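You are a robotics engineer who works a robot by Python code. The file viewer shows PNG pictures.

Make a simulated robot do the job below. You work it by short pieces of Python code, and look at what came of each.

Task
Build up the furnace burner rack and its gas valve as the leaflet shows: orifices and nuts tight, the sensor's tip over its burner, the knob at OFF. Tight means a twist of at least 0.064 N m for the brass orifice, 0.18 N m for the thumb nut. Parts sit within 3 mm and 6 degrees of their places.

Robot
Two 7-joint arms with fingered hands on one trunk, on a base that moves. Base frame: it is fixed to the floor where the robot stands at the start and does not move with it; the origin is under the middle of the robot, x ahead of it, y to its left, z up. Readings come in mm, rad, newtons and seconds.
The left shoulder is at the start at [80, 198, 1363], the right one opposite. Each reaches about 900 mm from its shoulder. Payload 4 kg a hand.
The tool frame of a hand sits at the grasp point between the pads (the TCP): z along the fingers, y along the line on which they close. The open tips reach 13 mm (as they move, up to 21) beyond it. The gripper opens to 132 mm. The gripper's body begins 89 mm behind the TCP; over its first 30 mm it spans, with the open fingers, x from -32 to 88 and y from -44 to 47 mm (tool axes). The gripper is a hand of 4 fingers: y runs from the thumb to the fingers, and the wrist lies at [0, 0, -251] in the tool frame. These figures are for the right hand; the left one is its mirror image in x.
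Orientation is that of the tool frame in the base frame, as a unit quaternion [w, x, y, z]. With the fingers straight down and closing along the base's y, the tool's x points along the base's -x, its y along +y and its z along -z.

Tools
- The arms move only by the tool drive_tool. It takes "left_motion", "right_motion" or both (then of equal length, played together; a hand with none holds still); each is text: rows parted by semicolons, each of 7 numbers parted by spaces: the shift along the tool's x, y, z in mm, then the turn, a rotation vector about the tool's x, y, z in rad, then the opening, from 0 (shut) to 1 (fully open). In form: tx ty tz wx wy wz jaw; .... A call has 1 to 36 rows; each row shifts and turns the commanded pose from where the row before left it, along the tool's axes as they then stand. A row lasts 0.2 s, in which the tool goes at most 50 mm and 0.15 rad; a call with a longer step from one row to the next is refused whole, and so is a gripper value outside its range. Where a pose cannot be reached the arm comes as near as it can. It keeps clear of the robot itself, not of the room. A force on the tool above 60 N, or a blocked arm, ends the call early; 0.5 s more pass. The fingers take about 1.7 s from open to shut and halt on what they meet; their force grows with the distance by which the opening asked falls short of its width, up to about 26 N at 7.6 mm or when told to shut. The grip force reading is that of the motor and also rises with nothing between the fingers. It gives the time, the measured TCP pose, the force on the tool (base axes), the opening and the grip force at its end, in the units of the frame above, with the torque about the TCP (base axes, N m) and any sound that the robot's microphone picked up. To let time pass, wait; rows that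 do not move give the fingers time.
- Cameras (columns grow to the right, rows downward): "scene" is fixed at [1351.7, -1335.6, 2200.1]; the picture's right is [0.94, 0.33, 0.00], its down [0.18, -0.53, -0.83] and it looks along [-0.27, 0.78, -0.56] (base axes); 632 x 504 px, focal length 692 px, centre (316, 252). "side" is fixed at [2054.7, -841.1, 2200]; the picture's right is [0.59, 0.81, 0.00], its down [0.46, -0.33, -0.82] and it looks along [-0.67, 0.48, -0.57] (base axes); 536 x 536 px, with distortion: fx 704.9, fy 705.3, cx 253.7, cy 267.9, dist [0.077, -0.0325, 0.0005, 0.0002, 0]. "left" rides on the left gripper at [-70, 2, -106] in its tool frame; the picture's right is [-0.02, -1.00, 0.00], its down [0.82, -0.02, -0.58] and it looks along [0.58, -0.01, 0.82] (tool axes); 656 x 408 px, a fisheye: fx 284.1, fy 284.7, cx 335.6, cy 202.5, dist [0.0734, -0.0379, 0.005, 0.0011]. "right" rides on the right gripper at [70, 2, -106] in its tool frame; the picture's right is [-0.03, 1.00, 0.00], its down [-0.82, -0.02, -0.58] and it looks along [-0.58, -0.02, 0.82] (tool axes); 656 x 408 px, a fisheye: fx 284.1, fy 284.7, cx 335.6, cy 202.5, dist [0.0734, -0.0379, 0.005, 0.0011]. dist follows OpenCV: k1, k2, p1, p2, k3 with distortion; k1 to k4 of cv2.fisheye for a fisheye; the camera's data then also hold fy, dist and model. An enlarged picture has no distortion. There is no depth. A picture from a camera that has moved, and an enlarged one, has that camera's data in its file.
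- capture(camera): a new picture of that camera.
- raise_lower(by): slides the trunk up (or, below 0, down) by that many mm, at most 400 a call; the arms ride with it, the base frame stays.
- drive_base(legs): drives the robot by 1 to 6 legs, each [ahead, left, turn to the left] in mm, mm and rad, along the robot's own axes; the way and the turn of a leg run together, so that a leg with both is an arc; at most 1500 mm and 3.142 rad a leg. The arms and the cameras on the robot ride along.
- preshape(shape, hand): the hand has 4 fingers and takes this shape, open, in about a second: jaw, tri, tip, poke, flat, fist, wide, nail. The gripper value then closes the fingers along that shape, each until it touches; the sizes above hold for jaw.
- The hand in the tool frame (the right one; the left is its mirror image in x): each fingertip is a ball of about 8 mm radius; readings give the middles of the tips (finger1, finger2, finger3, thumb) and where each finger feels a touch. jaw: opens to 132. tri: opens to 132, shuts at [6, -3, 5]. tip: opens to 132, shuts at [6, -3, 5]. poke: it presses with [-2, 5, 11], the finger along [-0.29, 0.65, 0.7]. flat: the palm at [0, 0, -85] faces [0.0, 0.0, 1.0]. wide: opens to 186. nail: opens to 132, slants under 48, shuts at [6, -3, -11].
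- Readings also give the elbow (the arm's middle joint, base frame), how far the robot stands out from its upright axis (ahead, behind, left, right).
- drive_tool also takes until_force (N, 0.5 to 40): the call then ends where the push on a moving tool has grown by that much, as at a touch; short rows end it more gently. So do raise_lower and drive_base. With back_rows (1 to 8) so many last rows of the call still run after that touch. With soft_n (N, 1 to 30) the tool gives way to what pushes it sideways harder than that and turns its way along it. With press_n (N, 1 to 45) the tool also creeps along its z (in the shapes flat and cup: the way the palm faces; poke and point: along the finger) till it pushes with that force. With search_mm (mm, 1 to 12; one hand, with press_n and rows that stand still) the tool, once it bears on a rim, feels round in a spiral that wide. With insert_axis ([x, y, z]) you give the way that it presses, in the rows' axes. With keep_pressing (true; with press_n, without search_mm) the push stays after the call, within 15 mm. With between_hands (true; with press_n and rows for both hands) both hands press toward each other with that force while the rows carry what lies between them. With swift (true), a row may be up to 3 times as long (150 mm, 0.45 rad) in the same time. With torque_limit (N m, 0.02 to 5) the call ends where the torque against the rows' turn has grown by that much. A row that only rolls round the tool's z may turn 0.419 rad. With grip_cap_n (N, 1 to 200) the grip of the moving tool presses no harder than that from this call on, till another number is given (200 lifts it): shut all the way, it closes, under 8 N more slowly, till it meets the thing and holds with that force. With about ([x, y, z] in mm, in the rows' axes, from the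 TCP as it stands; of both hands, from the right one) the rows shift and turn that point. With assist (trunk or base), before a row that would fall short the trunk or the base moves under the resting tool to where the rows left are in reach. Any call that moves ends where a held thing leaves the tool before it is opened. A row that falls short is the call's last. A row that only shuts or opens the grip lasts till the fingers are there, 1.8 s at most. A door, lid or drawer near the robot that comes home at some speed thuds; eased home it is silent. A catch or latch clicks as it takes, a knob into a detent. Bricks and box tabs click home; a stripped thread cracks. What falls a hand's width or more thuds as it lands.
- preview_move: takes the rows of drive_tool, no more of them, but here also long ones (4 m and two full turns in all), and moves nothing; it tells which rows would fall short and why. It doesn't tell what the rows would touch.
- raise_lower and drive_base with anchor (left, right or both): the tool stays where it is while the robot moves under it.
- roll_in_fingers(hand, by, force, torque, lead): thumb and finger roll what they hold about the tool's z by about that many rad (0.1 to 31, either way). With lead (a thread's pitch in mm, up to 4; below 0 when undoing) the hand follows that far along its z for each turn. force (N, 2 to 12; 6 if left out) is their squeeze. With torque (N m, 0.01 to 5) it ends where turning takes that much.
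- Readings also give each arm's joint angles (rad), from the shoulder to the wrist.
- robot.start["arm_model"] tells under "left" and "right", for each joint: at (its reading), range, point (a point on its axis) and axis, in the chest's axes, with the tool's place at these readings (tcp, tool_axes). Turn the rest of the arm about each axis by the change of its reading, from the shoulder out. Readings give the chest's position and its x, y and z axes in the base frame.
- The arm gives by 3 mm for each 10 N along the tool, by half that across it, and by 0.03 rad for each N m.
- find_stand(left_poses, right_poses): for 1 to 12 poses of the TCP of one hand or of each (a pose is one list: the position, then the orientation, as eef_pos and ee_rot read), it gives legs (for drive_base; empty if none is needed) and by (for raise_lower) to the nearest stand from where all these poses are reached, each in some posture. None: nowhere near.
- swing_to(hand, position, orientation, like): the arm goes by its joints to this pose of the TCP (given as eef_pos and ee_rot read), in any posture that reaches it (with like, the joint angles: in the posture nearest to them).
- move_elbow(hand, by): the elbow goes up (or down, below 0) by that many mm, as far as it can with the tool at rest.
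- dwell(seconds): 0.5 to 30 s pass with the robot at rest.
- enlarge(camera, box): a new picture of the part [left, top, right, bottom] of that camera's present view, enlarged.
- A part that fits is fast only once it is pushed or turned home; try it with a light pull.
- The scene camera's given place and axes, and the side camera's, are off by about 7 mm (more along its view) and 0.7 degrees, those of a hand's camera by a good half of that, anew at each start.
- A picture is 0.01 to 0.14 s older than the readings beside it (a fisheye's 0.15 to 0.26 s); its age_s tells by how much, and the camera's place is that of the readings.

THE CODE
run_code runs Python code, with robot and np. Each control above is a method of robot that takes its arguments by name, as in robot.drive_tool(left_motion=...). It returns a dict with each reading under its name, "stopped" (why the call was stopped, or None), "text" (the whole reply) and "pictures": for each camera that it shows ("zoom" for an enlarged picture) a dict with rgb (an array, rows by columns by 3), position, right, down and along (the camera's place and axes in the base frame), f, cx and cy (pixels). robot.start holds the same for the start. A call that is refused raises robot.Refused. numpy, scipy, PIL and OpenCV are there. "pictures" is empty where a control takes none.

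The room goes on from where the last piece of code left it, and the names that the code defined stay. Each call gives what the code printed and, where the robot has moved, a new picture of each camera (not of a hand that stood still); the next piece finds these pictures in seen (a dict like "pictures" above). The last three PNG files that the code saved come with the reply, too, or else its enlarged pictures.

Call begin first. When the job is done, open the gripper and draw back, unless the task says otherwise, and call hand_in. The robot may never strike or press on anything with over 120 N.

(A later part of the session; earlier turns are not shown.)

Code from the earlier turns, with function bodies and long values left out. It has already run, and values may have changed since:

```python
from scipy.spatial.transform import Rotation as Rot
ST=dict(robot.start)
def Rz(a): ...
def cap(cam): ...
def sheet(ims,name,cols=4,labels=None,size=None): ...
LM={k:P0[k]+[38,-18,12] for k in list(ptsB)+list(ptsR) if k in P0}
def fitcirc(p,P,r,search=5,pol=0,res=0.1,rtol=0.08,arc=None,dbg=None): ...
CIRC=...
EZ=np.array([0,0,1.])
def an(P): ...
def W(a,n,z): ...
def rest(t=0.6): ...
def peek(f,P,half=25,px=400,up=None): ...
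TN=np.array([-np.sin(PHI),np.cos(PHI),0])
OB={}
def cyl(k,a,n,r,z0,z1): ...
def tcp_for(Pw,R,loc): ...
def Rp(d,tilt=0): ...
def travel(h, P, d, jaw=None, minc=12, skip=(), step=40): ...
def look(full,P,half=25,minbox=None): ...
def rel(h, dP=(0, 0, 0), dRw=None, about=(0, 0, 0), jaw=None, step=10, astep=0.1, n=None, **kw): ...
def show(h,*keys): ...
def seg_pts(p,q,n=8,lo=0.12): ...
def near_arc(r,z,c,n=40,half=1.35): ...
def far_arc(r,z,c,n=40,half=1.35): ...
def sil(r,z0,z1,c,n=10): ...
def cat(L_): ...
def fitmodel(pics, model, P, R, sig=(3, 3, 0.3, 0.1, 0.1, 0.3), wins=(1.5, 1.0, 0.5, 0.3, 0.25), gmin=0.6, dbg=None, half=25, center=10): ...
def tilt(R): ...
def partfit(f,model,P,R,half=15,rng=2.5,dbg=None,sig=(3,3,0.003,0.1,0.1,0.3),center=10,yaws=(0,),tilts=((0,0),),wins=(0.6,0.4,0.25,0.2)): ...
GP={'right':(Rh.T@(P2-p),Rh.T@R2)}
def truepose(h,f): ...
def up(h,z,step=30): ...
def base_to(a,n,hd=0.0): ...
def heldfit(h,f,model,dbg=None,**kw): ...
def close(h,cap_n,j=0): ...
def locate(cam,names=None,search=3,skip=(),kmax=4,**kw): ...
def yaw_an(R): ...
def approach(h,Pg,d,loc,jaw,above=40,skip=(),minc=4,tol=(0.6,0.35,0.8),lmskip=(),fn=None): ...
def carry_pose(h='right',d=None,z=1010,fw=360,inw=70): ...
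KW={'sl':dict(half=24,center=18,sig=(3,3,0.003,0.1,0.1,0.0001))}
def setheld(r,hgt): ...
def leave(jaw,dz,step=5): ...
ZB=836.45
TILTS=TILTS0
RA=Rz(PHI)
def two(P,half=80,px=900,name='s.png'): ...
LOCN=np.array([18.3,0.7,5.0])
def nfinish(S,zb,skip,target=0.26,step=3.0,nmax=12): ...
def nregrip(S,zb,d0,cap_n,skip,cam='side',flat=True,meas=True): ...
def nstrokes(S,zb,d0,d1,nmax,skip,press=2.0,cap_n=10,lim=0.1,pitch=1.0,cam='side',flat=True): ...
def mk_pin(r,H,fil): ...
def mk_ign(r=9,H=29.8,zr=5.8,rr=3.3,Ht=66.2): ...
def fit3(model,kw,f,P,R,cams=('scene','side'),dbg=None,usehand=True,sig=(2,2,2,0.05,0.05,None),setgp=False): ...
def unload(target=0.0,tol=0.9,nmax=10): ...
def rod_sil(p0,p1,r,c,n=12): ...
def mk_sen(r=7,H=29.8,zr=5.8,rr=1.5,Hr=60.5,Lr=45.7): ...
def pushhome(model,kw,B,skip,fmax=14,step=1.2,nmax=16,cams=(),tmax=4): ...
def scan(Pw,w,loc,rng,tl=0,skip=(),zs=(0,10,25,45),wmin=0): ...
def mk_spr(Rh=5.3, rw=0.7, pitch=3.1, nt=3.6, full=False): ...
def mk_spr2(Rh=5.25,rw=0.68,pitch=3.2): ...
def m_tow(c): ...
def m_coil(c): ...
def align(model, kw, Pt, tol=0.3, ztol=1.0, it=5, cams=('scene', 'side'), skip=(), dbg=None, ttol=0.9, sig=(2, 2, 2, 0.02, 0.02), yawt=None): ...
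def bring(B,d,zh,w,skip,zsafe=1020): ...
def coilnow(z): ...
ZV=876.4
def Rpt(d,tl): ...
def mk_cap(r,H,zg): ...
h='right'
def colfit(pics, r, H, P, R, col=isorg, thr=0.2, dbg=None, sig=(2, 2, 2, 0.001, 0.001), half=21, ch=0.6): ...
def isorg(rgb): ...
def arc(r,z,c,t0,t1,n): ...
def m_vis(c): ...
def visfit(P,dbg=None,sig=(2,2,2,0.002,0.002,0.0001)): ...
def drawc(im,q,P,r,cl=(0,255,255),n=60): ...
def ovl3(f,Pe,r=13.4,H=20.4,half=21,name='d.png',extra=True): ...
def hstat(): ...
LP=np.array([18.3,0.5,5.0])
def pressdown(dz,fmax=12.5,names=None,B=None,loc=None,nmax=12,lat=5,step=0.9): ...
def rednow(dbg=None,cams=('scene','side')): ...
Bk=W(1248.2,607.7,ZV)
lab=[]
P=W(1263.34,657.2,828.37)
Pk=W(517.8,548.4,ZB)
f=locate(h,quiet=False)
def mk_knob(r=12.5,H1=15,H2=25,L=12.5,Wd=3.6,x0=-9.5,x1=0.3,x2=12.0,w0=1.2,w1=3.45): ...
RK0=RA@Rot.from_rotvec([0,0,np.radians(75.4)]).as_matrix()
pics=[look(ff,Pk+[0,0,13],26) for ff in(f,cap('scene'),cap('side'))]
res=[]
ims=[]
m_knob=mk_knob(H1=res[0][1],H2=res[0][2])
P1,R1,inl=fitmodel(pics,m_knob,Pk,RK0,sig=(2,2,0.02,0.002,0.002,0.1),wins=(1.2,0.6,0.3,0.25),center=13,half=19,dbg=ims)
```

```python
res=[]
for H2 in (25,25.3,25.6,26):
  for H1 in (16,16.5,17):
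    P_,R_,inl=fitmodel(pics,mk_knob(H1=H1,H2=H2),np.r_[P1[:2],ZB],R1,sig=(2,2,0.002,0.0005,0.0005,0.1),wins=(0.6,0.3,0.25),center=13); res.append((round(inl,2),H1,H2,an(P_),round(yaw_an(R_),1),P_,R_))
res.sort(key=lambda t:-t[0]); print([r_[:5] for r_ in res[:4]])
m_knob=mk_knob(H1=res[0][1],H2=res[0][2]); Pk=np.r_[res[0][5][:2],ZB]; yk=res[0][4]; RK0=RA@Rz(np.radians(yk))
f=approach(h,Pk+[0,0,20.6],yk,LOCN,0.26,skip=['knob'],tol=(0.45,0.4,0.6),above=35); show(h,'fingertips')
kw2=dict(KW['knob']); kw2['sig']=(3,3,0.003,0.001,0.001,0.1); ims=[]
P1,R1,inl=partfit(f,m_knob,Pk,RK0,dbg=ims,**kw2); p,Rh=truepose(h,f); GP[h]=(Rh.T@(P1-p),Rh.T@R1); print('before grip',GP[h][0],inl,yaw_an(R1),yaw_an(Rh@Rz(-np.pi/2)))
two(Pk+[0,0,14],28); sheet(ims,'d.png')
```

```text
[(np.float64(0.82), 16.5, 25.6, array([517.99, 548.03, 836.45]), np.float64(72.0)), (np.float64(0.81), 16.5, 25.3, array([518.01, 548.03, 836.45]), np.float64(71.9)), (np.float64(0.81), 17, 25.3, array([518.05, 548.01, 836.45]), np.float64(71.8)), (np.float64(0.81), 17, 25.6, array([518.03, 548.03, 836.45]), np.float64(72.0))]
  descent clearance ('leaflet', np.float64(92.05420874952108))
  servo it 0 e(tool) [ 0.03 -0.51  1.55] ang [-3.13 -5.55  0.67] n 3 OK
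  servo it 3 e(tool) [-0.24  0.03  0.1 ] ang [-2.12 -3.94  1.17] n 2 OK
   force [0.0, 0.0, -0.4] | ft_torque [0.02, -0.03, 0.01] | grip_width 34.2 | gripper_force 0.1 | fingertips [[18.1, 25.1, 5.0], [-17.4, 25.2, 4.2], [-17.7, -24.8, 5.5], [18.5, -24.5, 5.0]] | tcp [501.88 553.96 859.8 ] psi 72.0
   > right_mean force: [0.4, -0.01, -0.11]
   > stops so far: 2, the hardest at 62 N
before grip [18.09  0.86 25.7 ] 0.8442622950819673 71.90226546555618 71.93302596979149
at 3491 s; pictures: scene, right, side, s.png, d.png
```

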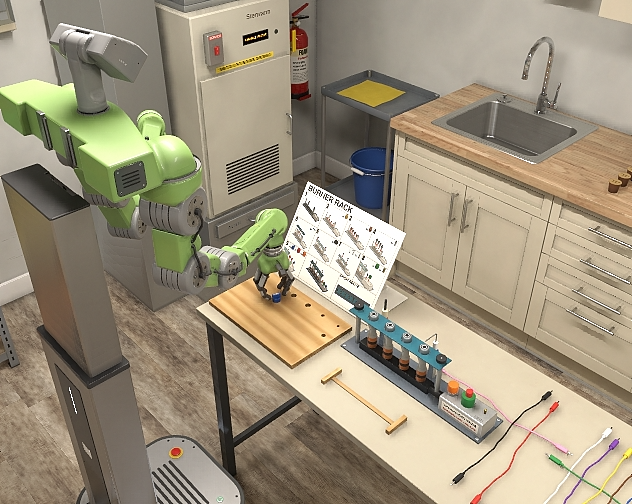

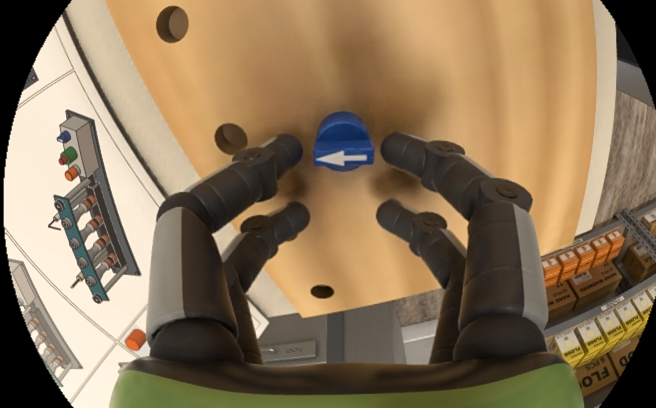

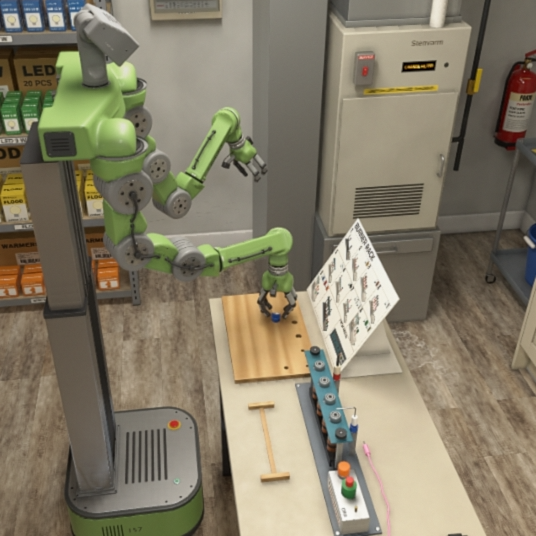

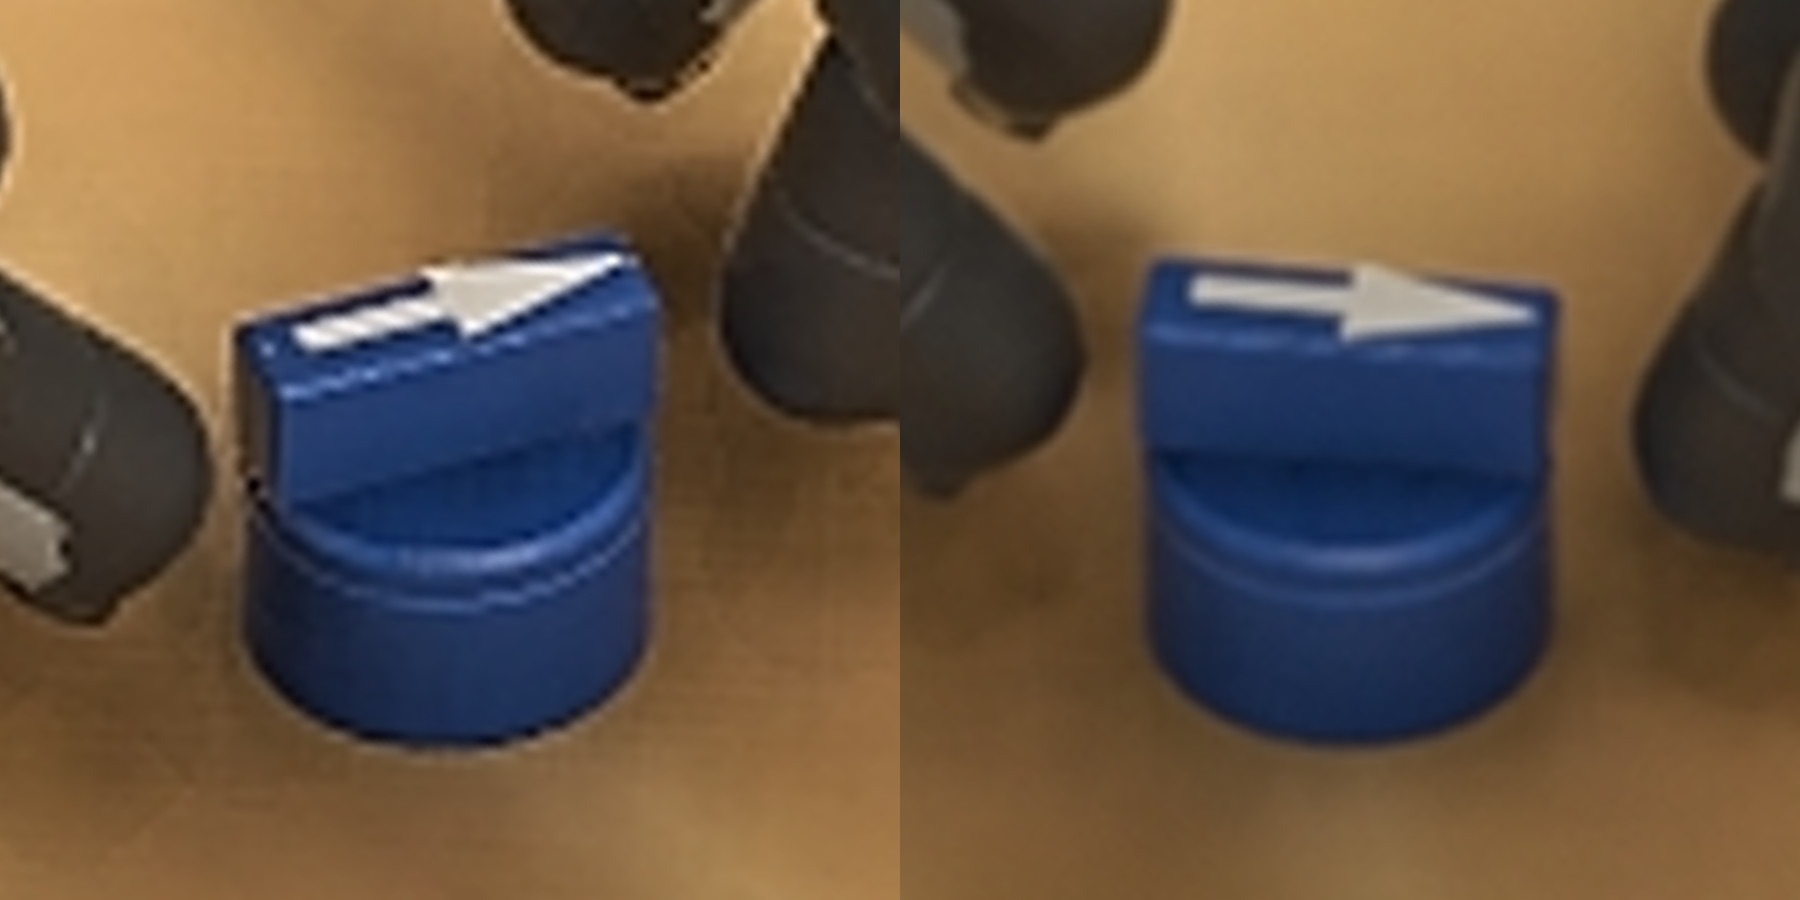

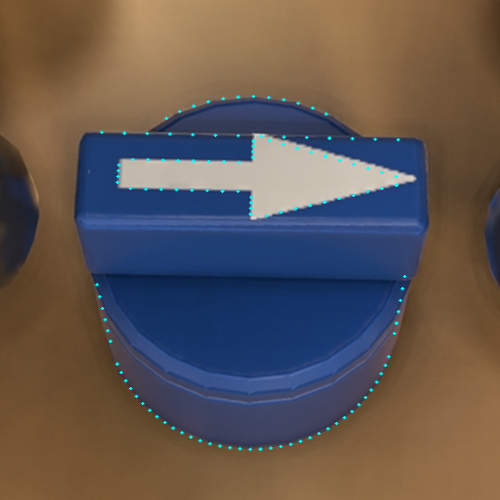

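```python
rel(h,Rh[:,1]*0.5+[0,0,0.5],step=0.5); rest()
f=locate(h,quiet=True); P1,R1,inl=partfit(f,m_knob,Pk,RK0,**kw2); p,Rh=truepose(h,f); GP[h]=(Rh.T@(P1-p),Rh.T@R1); print('before grip',GP[h][0],inl)
close(h,4); show(h); close(h,10); show(h)
OB.pop('knob',None)
r=rel(h,[0,0,35],step=3,until_force=5); rest(); show(h)
f=locate(h,quiet=True); ims=[]; P2,R2,inl=heldfit(h,f,m_knob,ims,tilts=TILTS,**KW['knob']); print(yaw_an(R2))
P3,R3=fit3(m_knob,KW['knob'],f,P2,R2,dbg=ims); print(yaw_an(R3)); sheet(ims,'d.png',4,size=480)
```

```text
before grip [18.75  0.14 25.97] 0.8032786885245902
   force [-0.5, -0.8, 0.9] | ft_torque [-0.01, -0.02, -0.02] | grip_width 13.8 | gripper_force 3.6 | tcp [500.29 553.31 862.  ] psi 72.0
   > right_mean force: [-0.05, -0.1, -0.08]
   > right_touch: [[18.5, 14.5, 4.5], -, -, [18.6, -12.1, 4.4]]
   > stops so far: 2, the hardest at 62 N
   force [0.6, 0.0, 0.6] | ft_torque [0.01, -0.05, 0.02] | grip_width 13.7 | gripper_force 10.2 | tcp [500.29 553.31 862.  ] psi 72.0
   > right_mean force: [0.18, -0.01, 0.25]
   > right_touch: [[17.1, 14.4, 5.7], -, -, [18.6, -12.2, 5.1]]
   > stops so far: 2, the hardest at 62 N
   force [-0.4, -0.3, 0.1] | ft_torque [0.0, 0.03, 0.05] | grip_width 13.7 | gripper_force 10.4 | tcp [501.07 552.94 894.7 ] psi 72.0
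   > right_mean force: [-0.05, -0.2, -0.27]
   > right_touch: [[17.5, 13.7, 4.8], -, -, [18.6, -11.8, 5.0]]
   > stops so far: 2, the hardest at 62 N
  held: at [517.47 547.6  871.14] tilt [-1.39 -0.1 ] inl 0.78 tool [18.51  1.04 25.97]
71.16916554584932
  fit3 [517.57 547.5  871.42] [-1.31  0.05] inl 0.80 tool [18.63  1.1  25.69]
71.2562604831359
at 3498 s; pictures: scene, right, side, d.png
```

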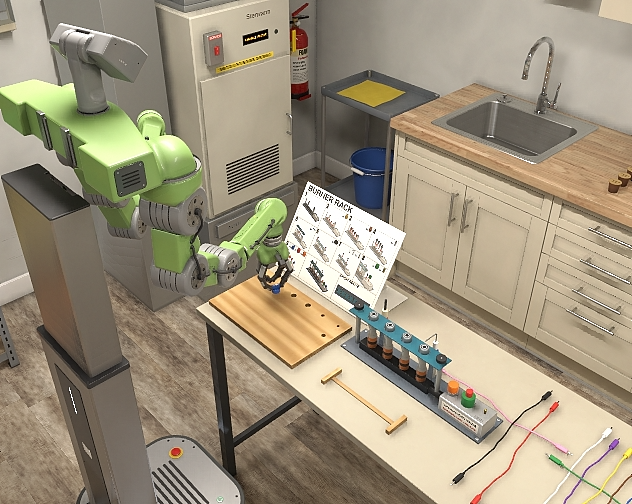

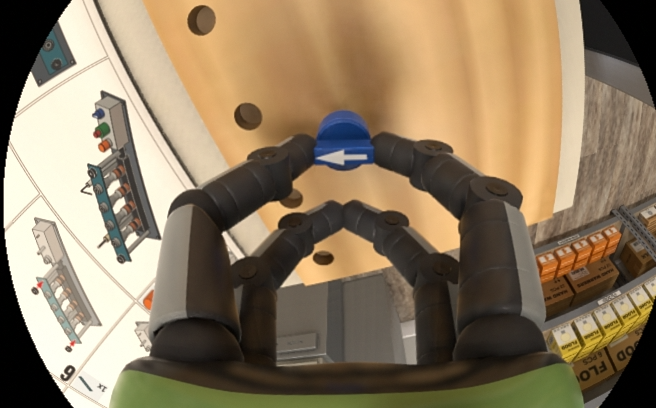

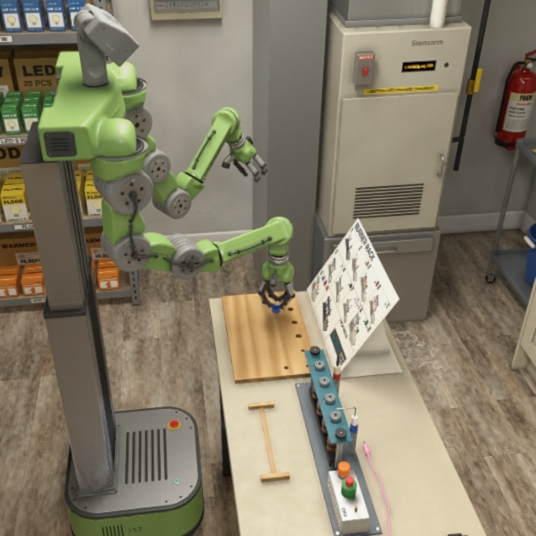

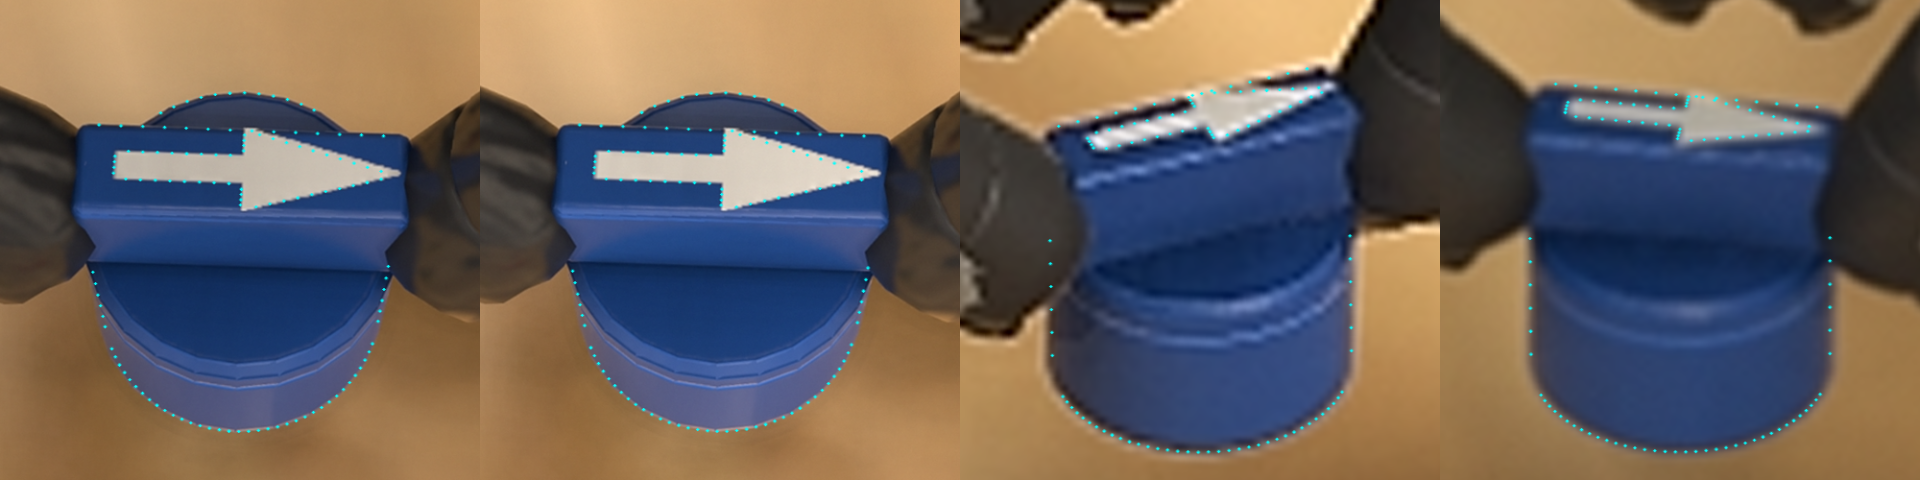

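```python
setheld(12.5,26)
up(h,1045,step=15); travel(h,carry_pose(z=1050),0); base_to(720,65); base_to(1120,135)
dk=-90+(72.0-71.2)
bring(Bk,dk,903,25,('shaft',))
def knobnow(dbg=None,cams=('scene','side'),setgp=True):
    rest(0.5); F=an(ST['right_mean force']); f=locate(h,quiet=True,skip=('shaftT',)); p,Rh=truepose(h,f)
    P2,R2,inl=partfit(f,m_knob,p+Rh@GP[h][0],Rh@GP[h][1],**KW['knob'])
    pics=[look(ff,P2+R2[:,2]*13,26) for ff in[f]+[cap(c) for c in cams]]
    P3,R3,in3=fitmodel(pics,m_knob,P2,R2,sig=(2,2,2,0.03,0.03,0.05),wins=(1.0,0.6,0.4,0.3),dbg=dbg,half=20,center=13)
    if setgp and inl>0.65: GP[h]=(Rh.T@(P2-p),Rh.T@R2)
    print('  knob',an(P3-Bk),tilt(R3),'yaw %.1f'%yaw_an(R3),'| hand',an(P2-Bk),tilt(R2),'%.1f'%yaw_an(R2),'inl %.2f %.2f n %d'%(inl,in3,f['n']),'F',F); return P3,R3,F
ims=[]; P3,R3,F=knobnow(ims); sheet(ims,'d.png',3); show(h); print(ST['right_joint angles'])
```

```text
base [718.6   63.52   0.  ] -0.000 None
  base [1119.34  140.02    0.  ] -0.001 None
  travel err [ 4.76  1.35 -0.67]
  clear ('coil', np.float64(27.93996982713761))
  servo it 1 e(tool) [ 0.19  0.57 -0.36] ang [  5.96 -10.09   0.83] n 2 OK
  knob [ 0.83  0.97 26.23] [0.21 1.25] yaw -89.2 | hand [ 0.82  0.69 26.01] [0.45 1.96] -90.2 inl 0.76 0.63 n 1 F [0.05 0.14 0.  ]
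   force [-0.2, -0.3, -0.8] | ft_torque [0.02, 0.01, 0.01] | grip_width 12.8 | gripper_force 10.0 | tcp [1268.71  608.12  928.6 ] psi -89.2
   > right_mean force: [0.11, 0.1, 0.0]
   > right_touch: [[17.7, 14.6, 5.1], -, -, [17.6, -12.2, 5.2]]
   > stops so far: 2, the hardest at 62 N
[-0.134, -0.283, 0.948, 1.119, 2.328, 2.232, 2.461]
at 3519 s; pictures: scene, right, left, side, d.png
```

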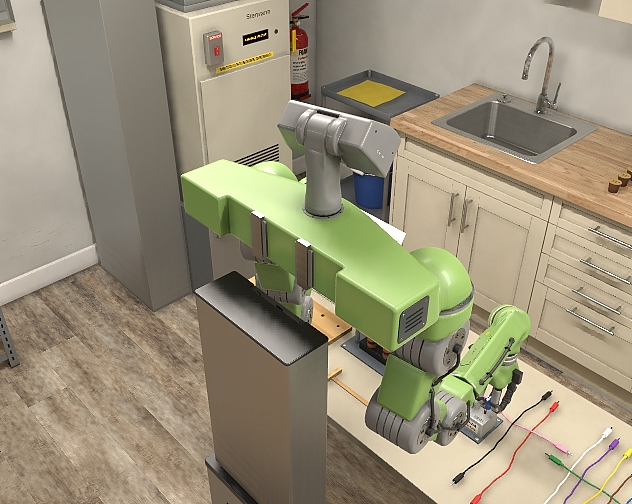

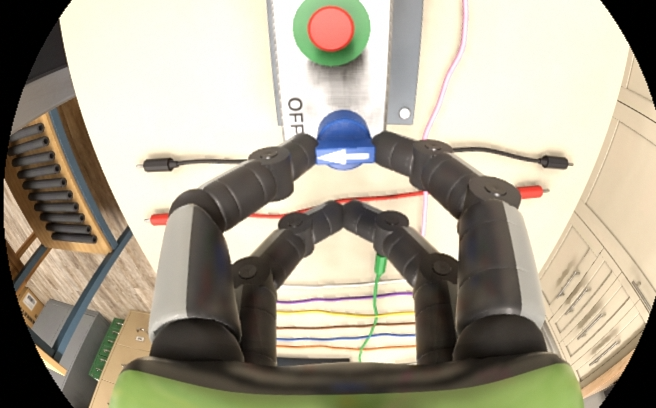

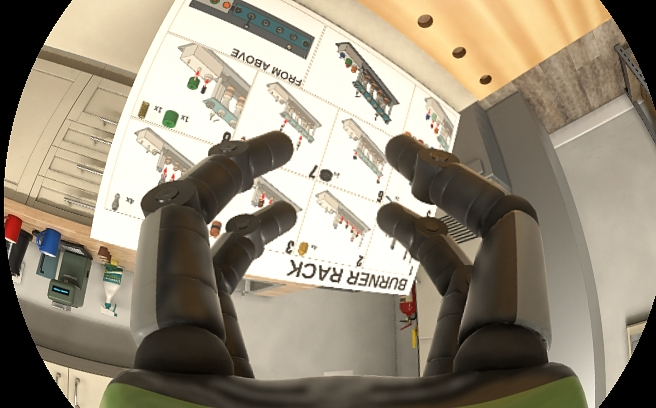

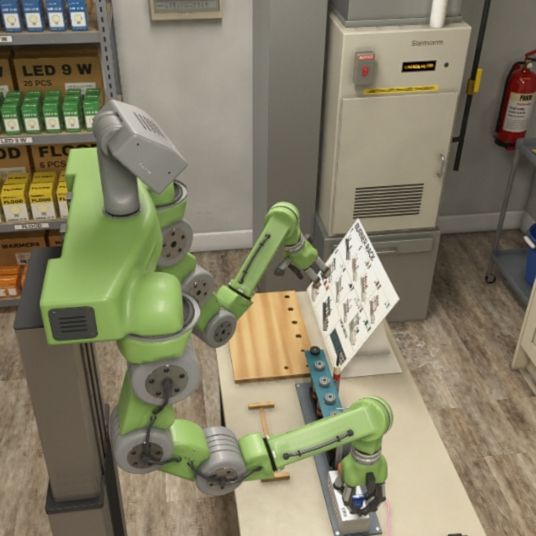

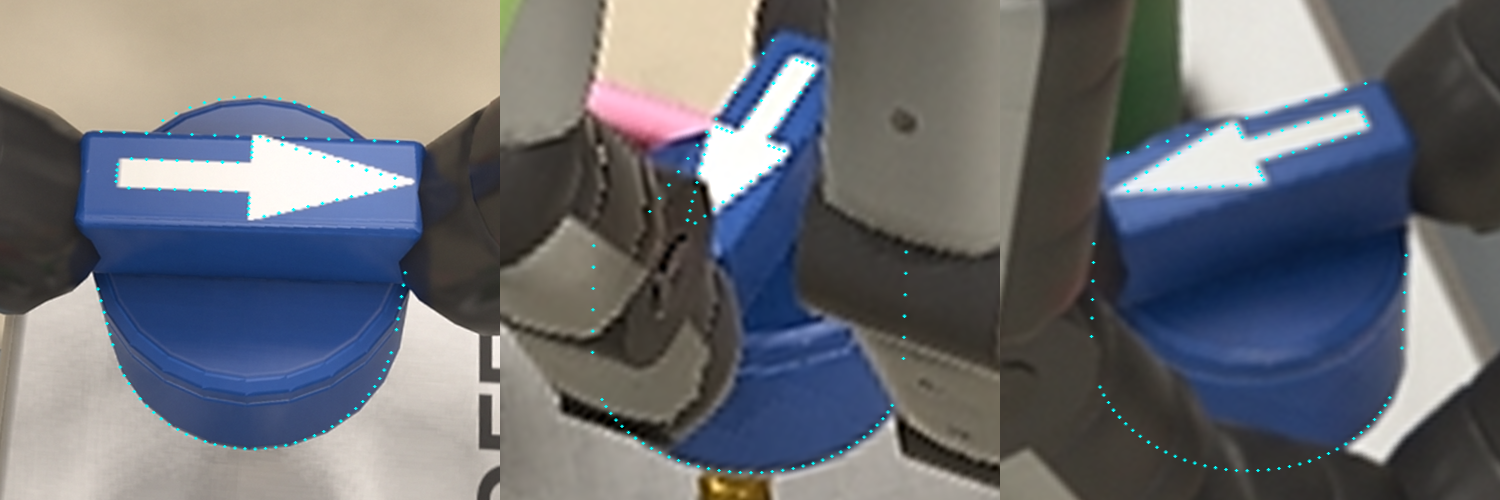

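```python
def knobfix(P3,R3,dz=0,gain=0.8,rot=True):
    c=np.cross(R3[:,2],EZ)+EZ*np.radians(-90-yaw_an(R3)); e=np.r_[(Bk-P3)[:2]*gain,dz]
    return rel(h,e,Rot.from_rotvec(c*0.8).as_matrix() if rot and np.degrees(np.linalg.norm(c))>0.8 else None,GP[h][0],step=1.2,until_force=2)
r=knobfix(P3,R3,dz=-9)
for i in range(4):
    P3,R3,F=knobnow()
    if np.linalg.norm((Bk-P3)[:2])<0.4: break
    knobfix(P3,R3,gain=0.7)
for i in range(8):
    left=P3[2]-Bk[2]
    if left<2.5: break
    r=rel(h,np.r_[(Bk-P3)[:2]*0.4,-min(3,left-1.5)],step=0.75,until_force=2); ims=[]; P3,R3,F=knobnow(ims)
    if r['stopped'] or F[2]>1.8: break
sheet(ims,'d.png',3); show(h)
```

```text
knob [-0.25  0.74 17.88] [0.04 0.12] yaw -89.6 | hand [-0.02  0.62 16.99] [0.48 0.74] -90.6 inl 0.76 0.63 n 1 F [-0.12  0.06 -0.19]
  knob [-0.25 -0.65 17.67] [ 0.65 -2.25] yaw -88.6 | hand [-0.23 -0.91 17.54] [ 0.5  -0.11] -90.6 inl 0.79 0.64 n 1 F [-0.09 -0.11  0.15]
  knob [ 0.39 -0.48 17.99] [-1.02 -0.77] yaw -91.1 | hand [ 0.61 -0.7  17.14] [-0.51 -0.24] -91.7 inl 0.79 0.58 n 1 F [-0.18 -0.3  -0.03]
  knob [-0.26  0.09 18.01] [0.47 0.32] yaw -90.7 | hand [-0.21 -0.11 17.79] [0.67 0.75] -91.0 inl 0.78 0.58 n 1 F [-0.39  0.01 -0.24]
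  knob [-0.41 -0.27 14.41] [0.11 0.54] yaw -90.6 | hand [-0.17 -0.43 13.46] [0.59 0.87] -91.1 inl 0.78 0.58 n 1 F [ 0.19  0.26 -0.09]
  knob [ 0.15  0.14 11.99] [1.13 0.32] yaw -89.9 | hand [ 0.4   0.04 11.13] [1.37 0.94] -91.0 inl 0.75 0.59 n 1 F [-0.23 -0.38 -0.06]
  knob [-0.07  0.43  8.61] [0.32 1.76] yaw -90.0 | hand [0.26 0.59 7.5 ] [ 1.04 -0.13] -88.7 inl 0.76 0.62 n 1 F [-0.05  0.32 -0.08]
  knob [-0.15 -0.13  6.12] [0.82 1.97] yaw -89.9 | hand [-0.31 -0.15  6.41] [ 0.96 -0.02] -88.8 inl 0.78 0.61 n 1 F [ 0.12  0.16 -0.05]
  knob [-0.17 -0.15  2.68] [0.55 2.  ] yaw -90.1 | hand [-0.14 -0.13  2.42] [ 0.95 -0.05] -88.7 inl 0.77 0.62 n 1 F [-0.26 -0.07 -0.01]
  knob [0.22 0.23 1.58] [0.66 1.56] yaw -89.6 | hand [0.58 0.38 0.4 ] [ 1.26 -0.02] -88.7 inl 0.77 0.61 n 1 F [ 0.1  -0.25  1.02]
   force [-0.5, 0.0, 1.6] | ft_torque [0.0, 0.01, -0.02] | grip_width 12.8 | gripper_force 10.3 | tcp [1267.41  608.2   902.5 ] psi -90.2
   > right_mean force: [-0.03, -0.27, 1.02]
   > right_touch: [[17.9, 13.9, 4.5], -, -, [18.1, -12.4, 5.0]]
   > stops so far: 2, the hardest at 62 N
at 3535 s; pictures: scene, right, side, d.png
```

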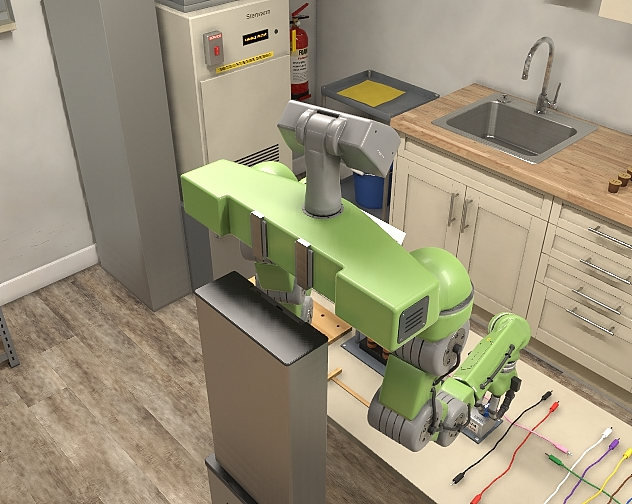

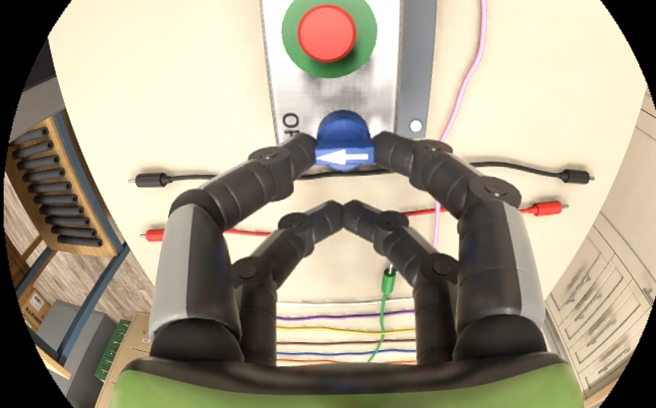

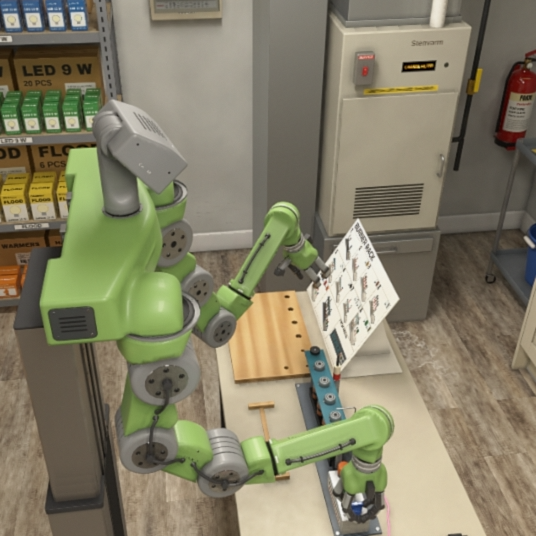

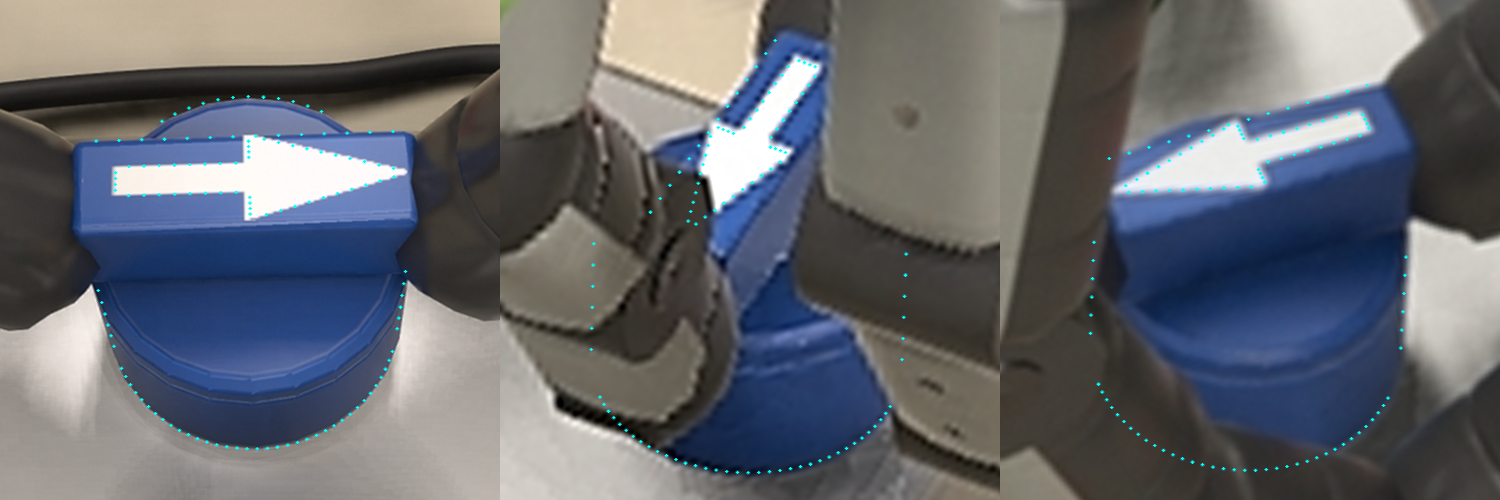

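```python
close(h,19); show(h)
P3,R3,F=knobnow(); snapped=False
for i in range(12):
    r=rel(h,[0,0,-0.9],step=0.45); tx=r['text']; ims=[]; P3,R3,F=knobnow(ims,setgp=False); snapped|='snap' in tx+ST['text']
    if F[2]>13.5 or (snapped and F[2]>10.5) or np.linalg.norm(F[:2])>5 or abs(yaw_an(R3)+90)>3.5 or np.linalg.norm(tilt(R3))>4.5: break
print('snapped',snapped); sheet(ims,'d.png',3); show(h)
```

```text
force [-0.6, -1.0, -0.1] | ft_torque [0.02, -0.01, -0.01] | grip_width 13.2 | gripper_force 19.5 | tcp [1267.41  608.2   902.1 ] psi -90.2
   > right_mean force: [0.31, 0.22, -0.26]
   > right_touch: [[18.3, 13.6, 4.5], -, -, [17.9, -11.8, 5.1]]
   > stops so far: 2, the hardest at 62 N
  knob [ 0.67  0.25 -0.06] [1.77 1.97] yaw -89.6 | hand [0.67 0.61 0.02] [ 1.44 -0.93] -88.7 inl 0.79 0.38 n 1 F [-0.11  0.02  0.21]
  knob [ 0.63  0.32 -0.02] [1.83 1.82] yaw -89.6 | hand [0.68 0.66 0.03] [ 1.51 -1.07] -88.6 inl 0.77 0.39 n 1 F [-0.26  0.3   0.31]
  !! heard: snap
  knob [0.2  0.36 0.52] [ 2.18 -2.05] yaw -88.6 | hand [0.1  0.37 0.9 ] [ 2.   -2.45] -88.4 inl 0.72 0.39 n 1 F [-0.41 -0.76  4.33]
  knob [0.1  0.12 0.76] [2.4  0.82] yaw -89.4 | hand [0.07 0.35 0.98] [ 1.99 -2.3 ] -88.5 inl 0.70 0.37 n 1 F [-0.15 -1.41  4.29]
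  knob [0.19 0.36 0.54] [ 2.2  -2.11] yaw -88.7 | hand [0.12 0.31 0.76] [ 2.11 -2.19] -88.5 inl 0.70 0.37 n 1 F [-0.68 -1.02  5.36]
  knob [0.27 0.53 0.34] [ 2.04 -2.12] yaw -88.6 | hand [ 0.46  0.61 -0.27] [ 2.37 -2.62] -88.3 inl 0.69 0.37 n 1 F [-1.2  -0.98  7.11]
  knob [0.27 0.46 0.46] [2.05 0.63] yaw -89.0 | hand [ 0.79  0.84 -0.51] [ 1.89 -0.11] -89.3 inl 0.65 0.36 n 1 F [-0.76 -1.7   7.52]
  knob [0.28 0.36 0.32] [ 2.07 -2.01] yaw -88.7 | hand [ 0.82 -0.36 -0.42] [ 1.63 -0.75] -89.3 inl 0.65 0.37 n 1 F [ 0.13 -2.92  9.18]
  knob [0.09 0.1  0.69] [2.09 0.88] yaw -89.4 | hand [ 0.47  0.42 -0.5 ] [2.62 0.23] -89.1 inl 0.63 0.35 n 1 F [ 0.86 -1.93  9.79]
  knob [ 0.57  0.04 -1.3 ] [3.34 1.12] yaw -89.7 | hand [ 0.62  0.52 -0.8 ] [2.74 0.08] -89.1 inl 0.61 0.33 n 1 F [-0.02 -2.97 11.41]
snapped True
   force [-1.6, -2.2, 11.3] | ft_torque [0.08, 0.19, 0.07] | grip_width 13.9 | gripper_force 19.4 | tcp [1267.86  609.25  901.  ] psi -90.1
   > right_mean force: [-1.45, -2.59, 11.41]
   > right_touch: [[17.3, 13.2, 4.1], -, -, [18.0, -13.5, 3.8]]
   > stops so far: 2, the hardest at 62 N
at 3546 s; pictures: scene, side, d.png
```

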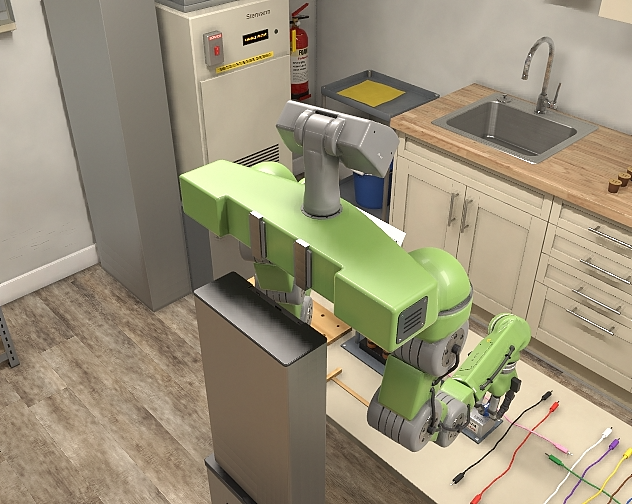

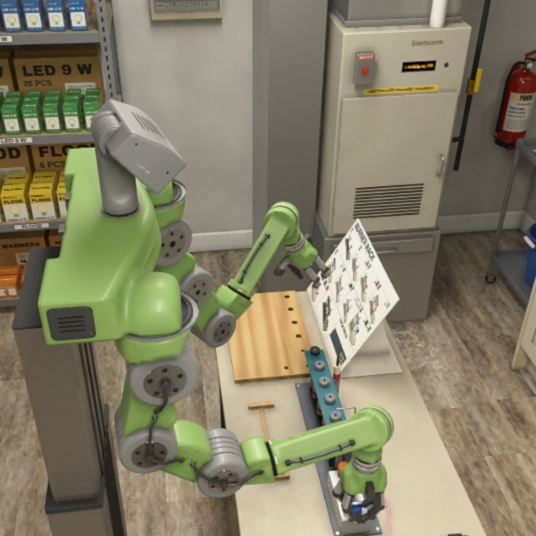

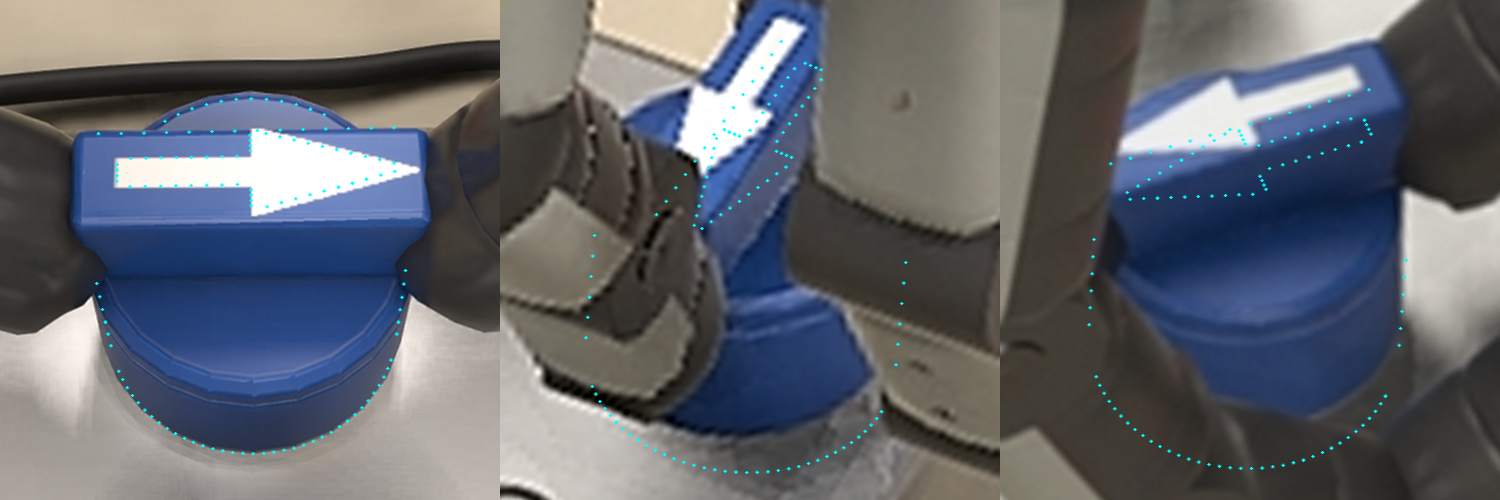

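```python
unload(); unload(-2.5,0.8); show(h); unload()
leave(0.27,45,step=4); rest()
f=locate(h,quiet=False,skip=('shaftT',)); CIRC_OLD['shaftT']=CIRC.pop('shaftT')
RKf=RA@Rz(-np.pi/2); pics=[look(ff,Bk+[0,0,14],26) for ff in(f,cap('scene'),cap('side'))]; res=[]
for z0 in (0,1,2,3):
    P_,R_,inl=fitmodel(pics,m_knob,Bk+[0,0,z0],RKf,sig=(2,2,2,0.03,0.03,0.1),wins=(1.2,0.8,0.5,0.3,0.25),center=13); res.append((inl,z0)); print(z0,an(P_-Bk),tilt(R_),'%.1f %.2f'%(yaw_an(R_),inl))
ims=[]; fitmodel(pics,m_knob,Bk+[0,0,max(res)[1]],RKf,sig=(2,2,2,0.03,0.03,0.1),wins=(1.2,0.8,0.5,0.3,0.25),center=13,half=22,dbg=ims); sheet(ims,'d.png',3)
```

```text
Fz -0.2 [-0.34 -0.61 -0.21]
  Fz -3.2 [-0.05 -1.1  -3.2 ]
   force [-1.1, -1.3, -3.4] | ft_torque [-0.04, -0.08, 0.08] | grip_width 13.6 | gripper_force 19.2 | tcp [1268.1   607.78  903.4 ] psi -90.1
   > right_mean force: [-0.58, -0.94, -3.2]
   > right_touch: [[17.9, 13.8, 5.1], -, -, [19.0, -12.3, 4.1]]
   > stops so far: 2, the hardest at 62 N
  Fz 0.7 [-0.75 -1.47  0.7 ]
  locate right [-0.17  1.32 -0.02  0.67  0.11  0.24] {'boltBR': 0.05}
0 [-0.12  0.19  1.59] [0.92 0.17] -91.1 0.50
1 [-0.29  0.19  2.47] [ 0.73 -0.01] -90.1 0.76
2 [-0.28  0.22  2.47] [ 0.69 -0.08] -90.1 0.76
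3 [-0.28  0.23  2.46] [ 0.67 -0.08] -90.2 0.75
at 3563 s; pictures: scene, right, side, d.png
```

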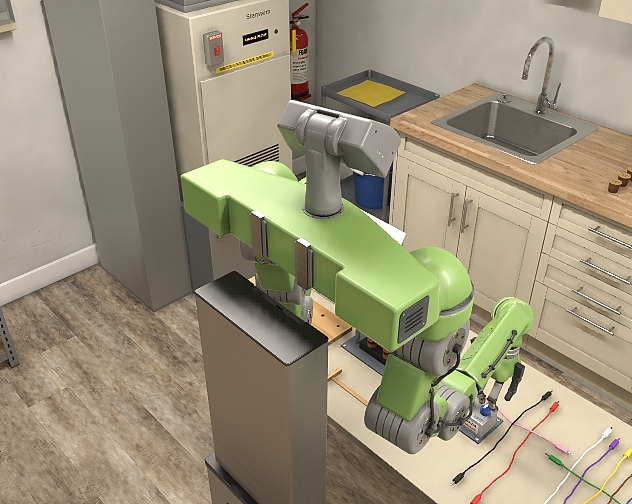

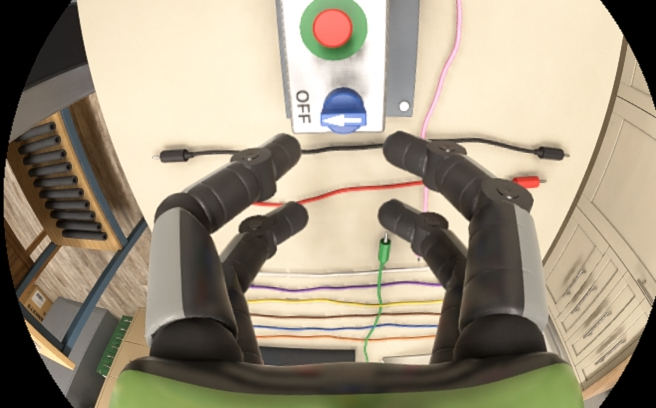

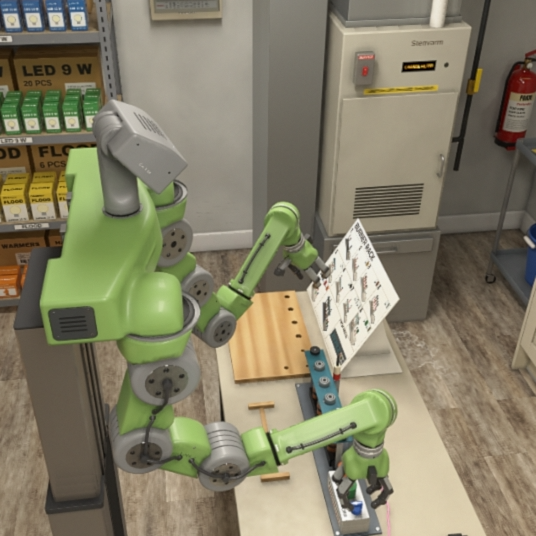

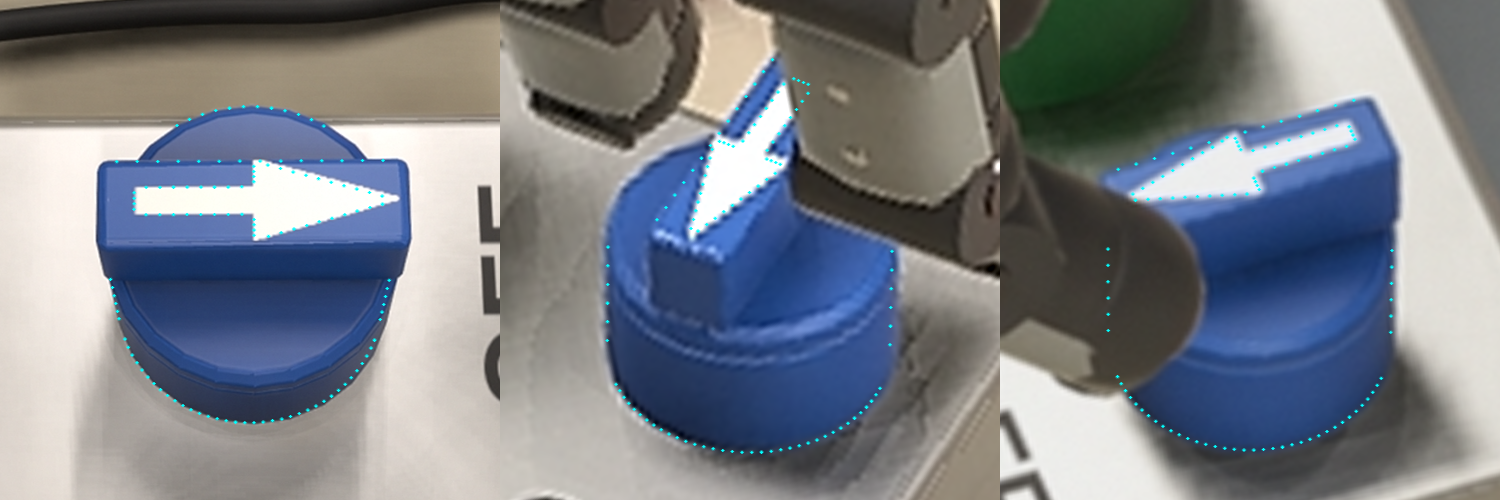

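```python
cyl('knob',1248.2,607.7,13.2,878,904.6)
up(h,1050,step=15); travel(h,carry_pose(z=1060),0,jaw=0.6); base_to(900,100)
rest(); f=cap(h)
fs=cap('scene'); fd=cap('side')
ims=[peek(f,W(1030,603,900),260,1000)['rgb']]
sheet(ims,'a.png')
```

```text
base [902.17  96.21   0.  ] 0.002 None
at 3570 s; pictures: scene, right, left, side, a.png
```

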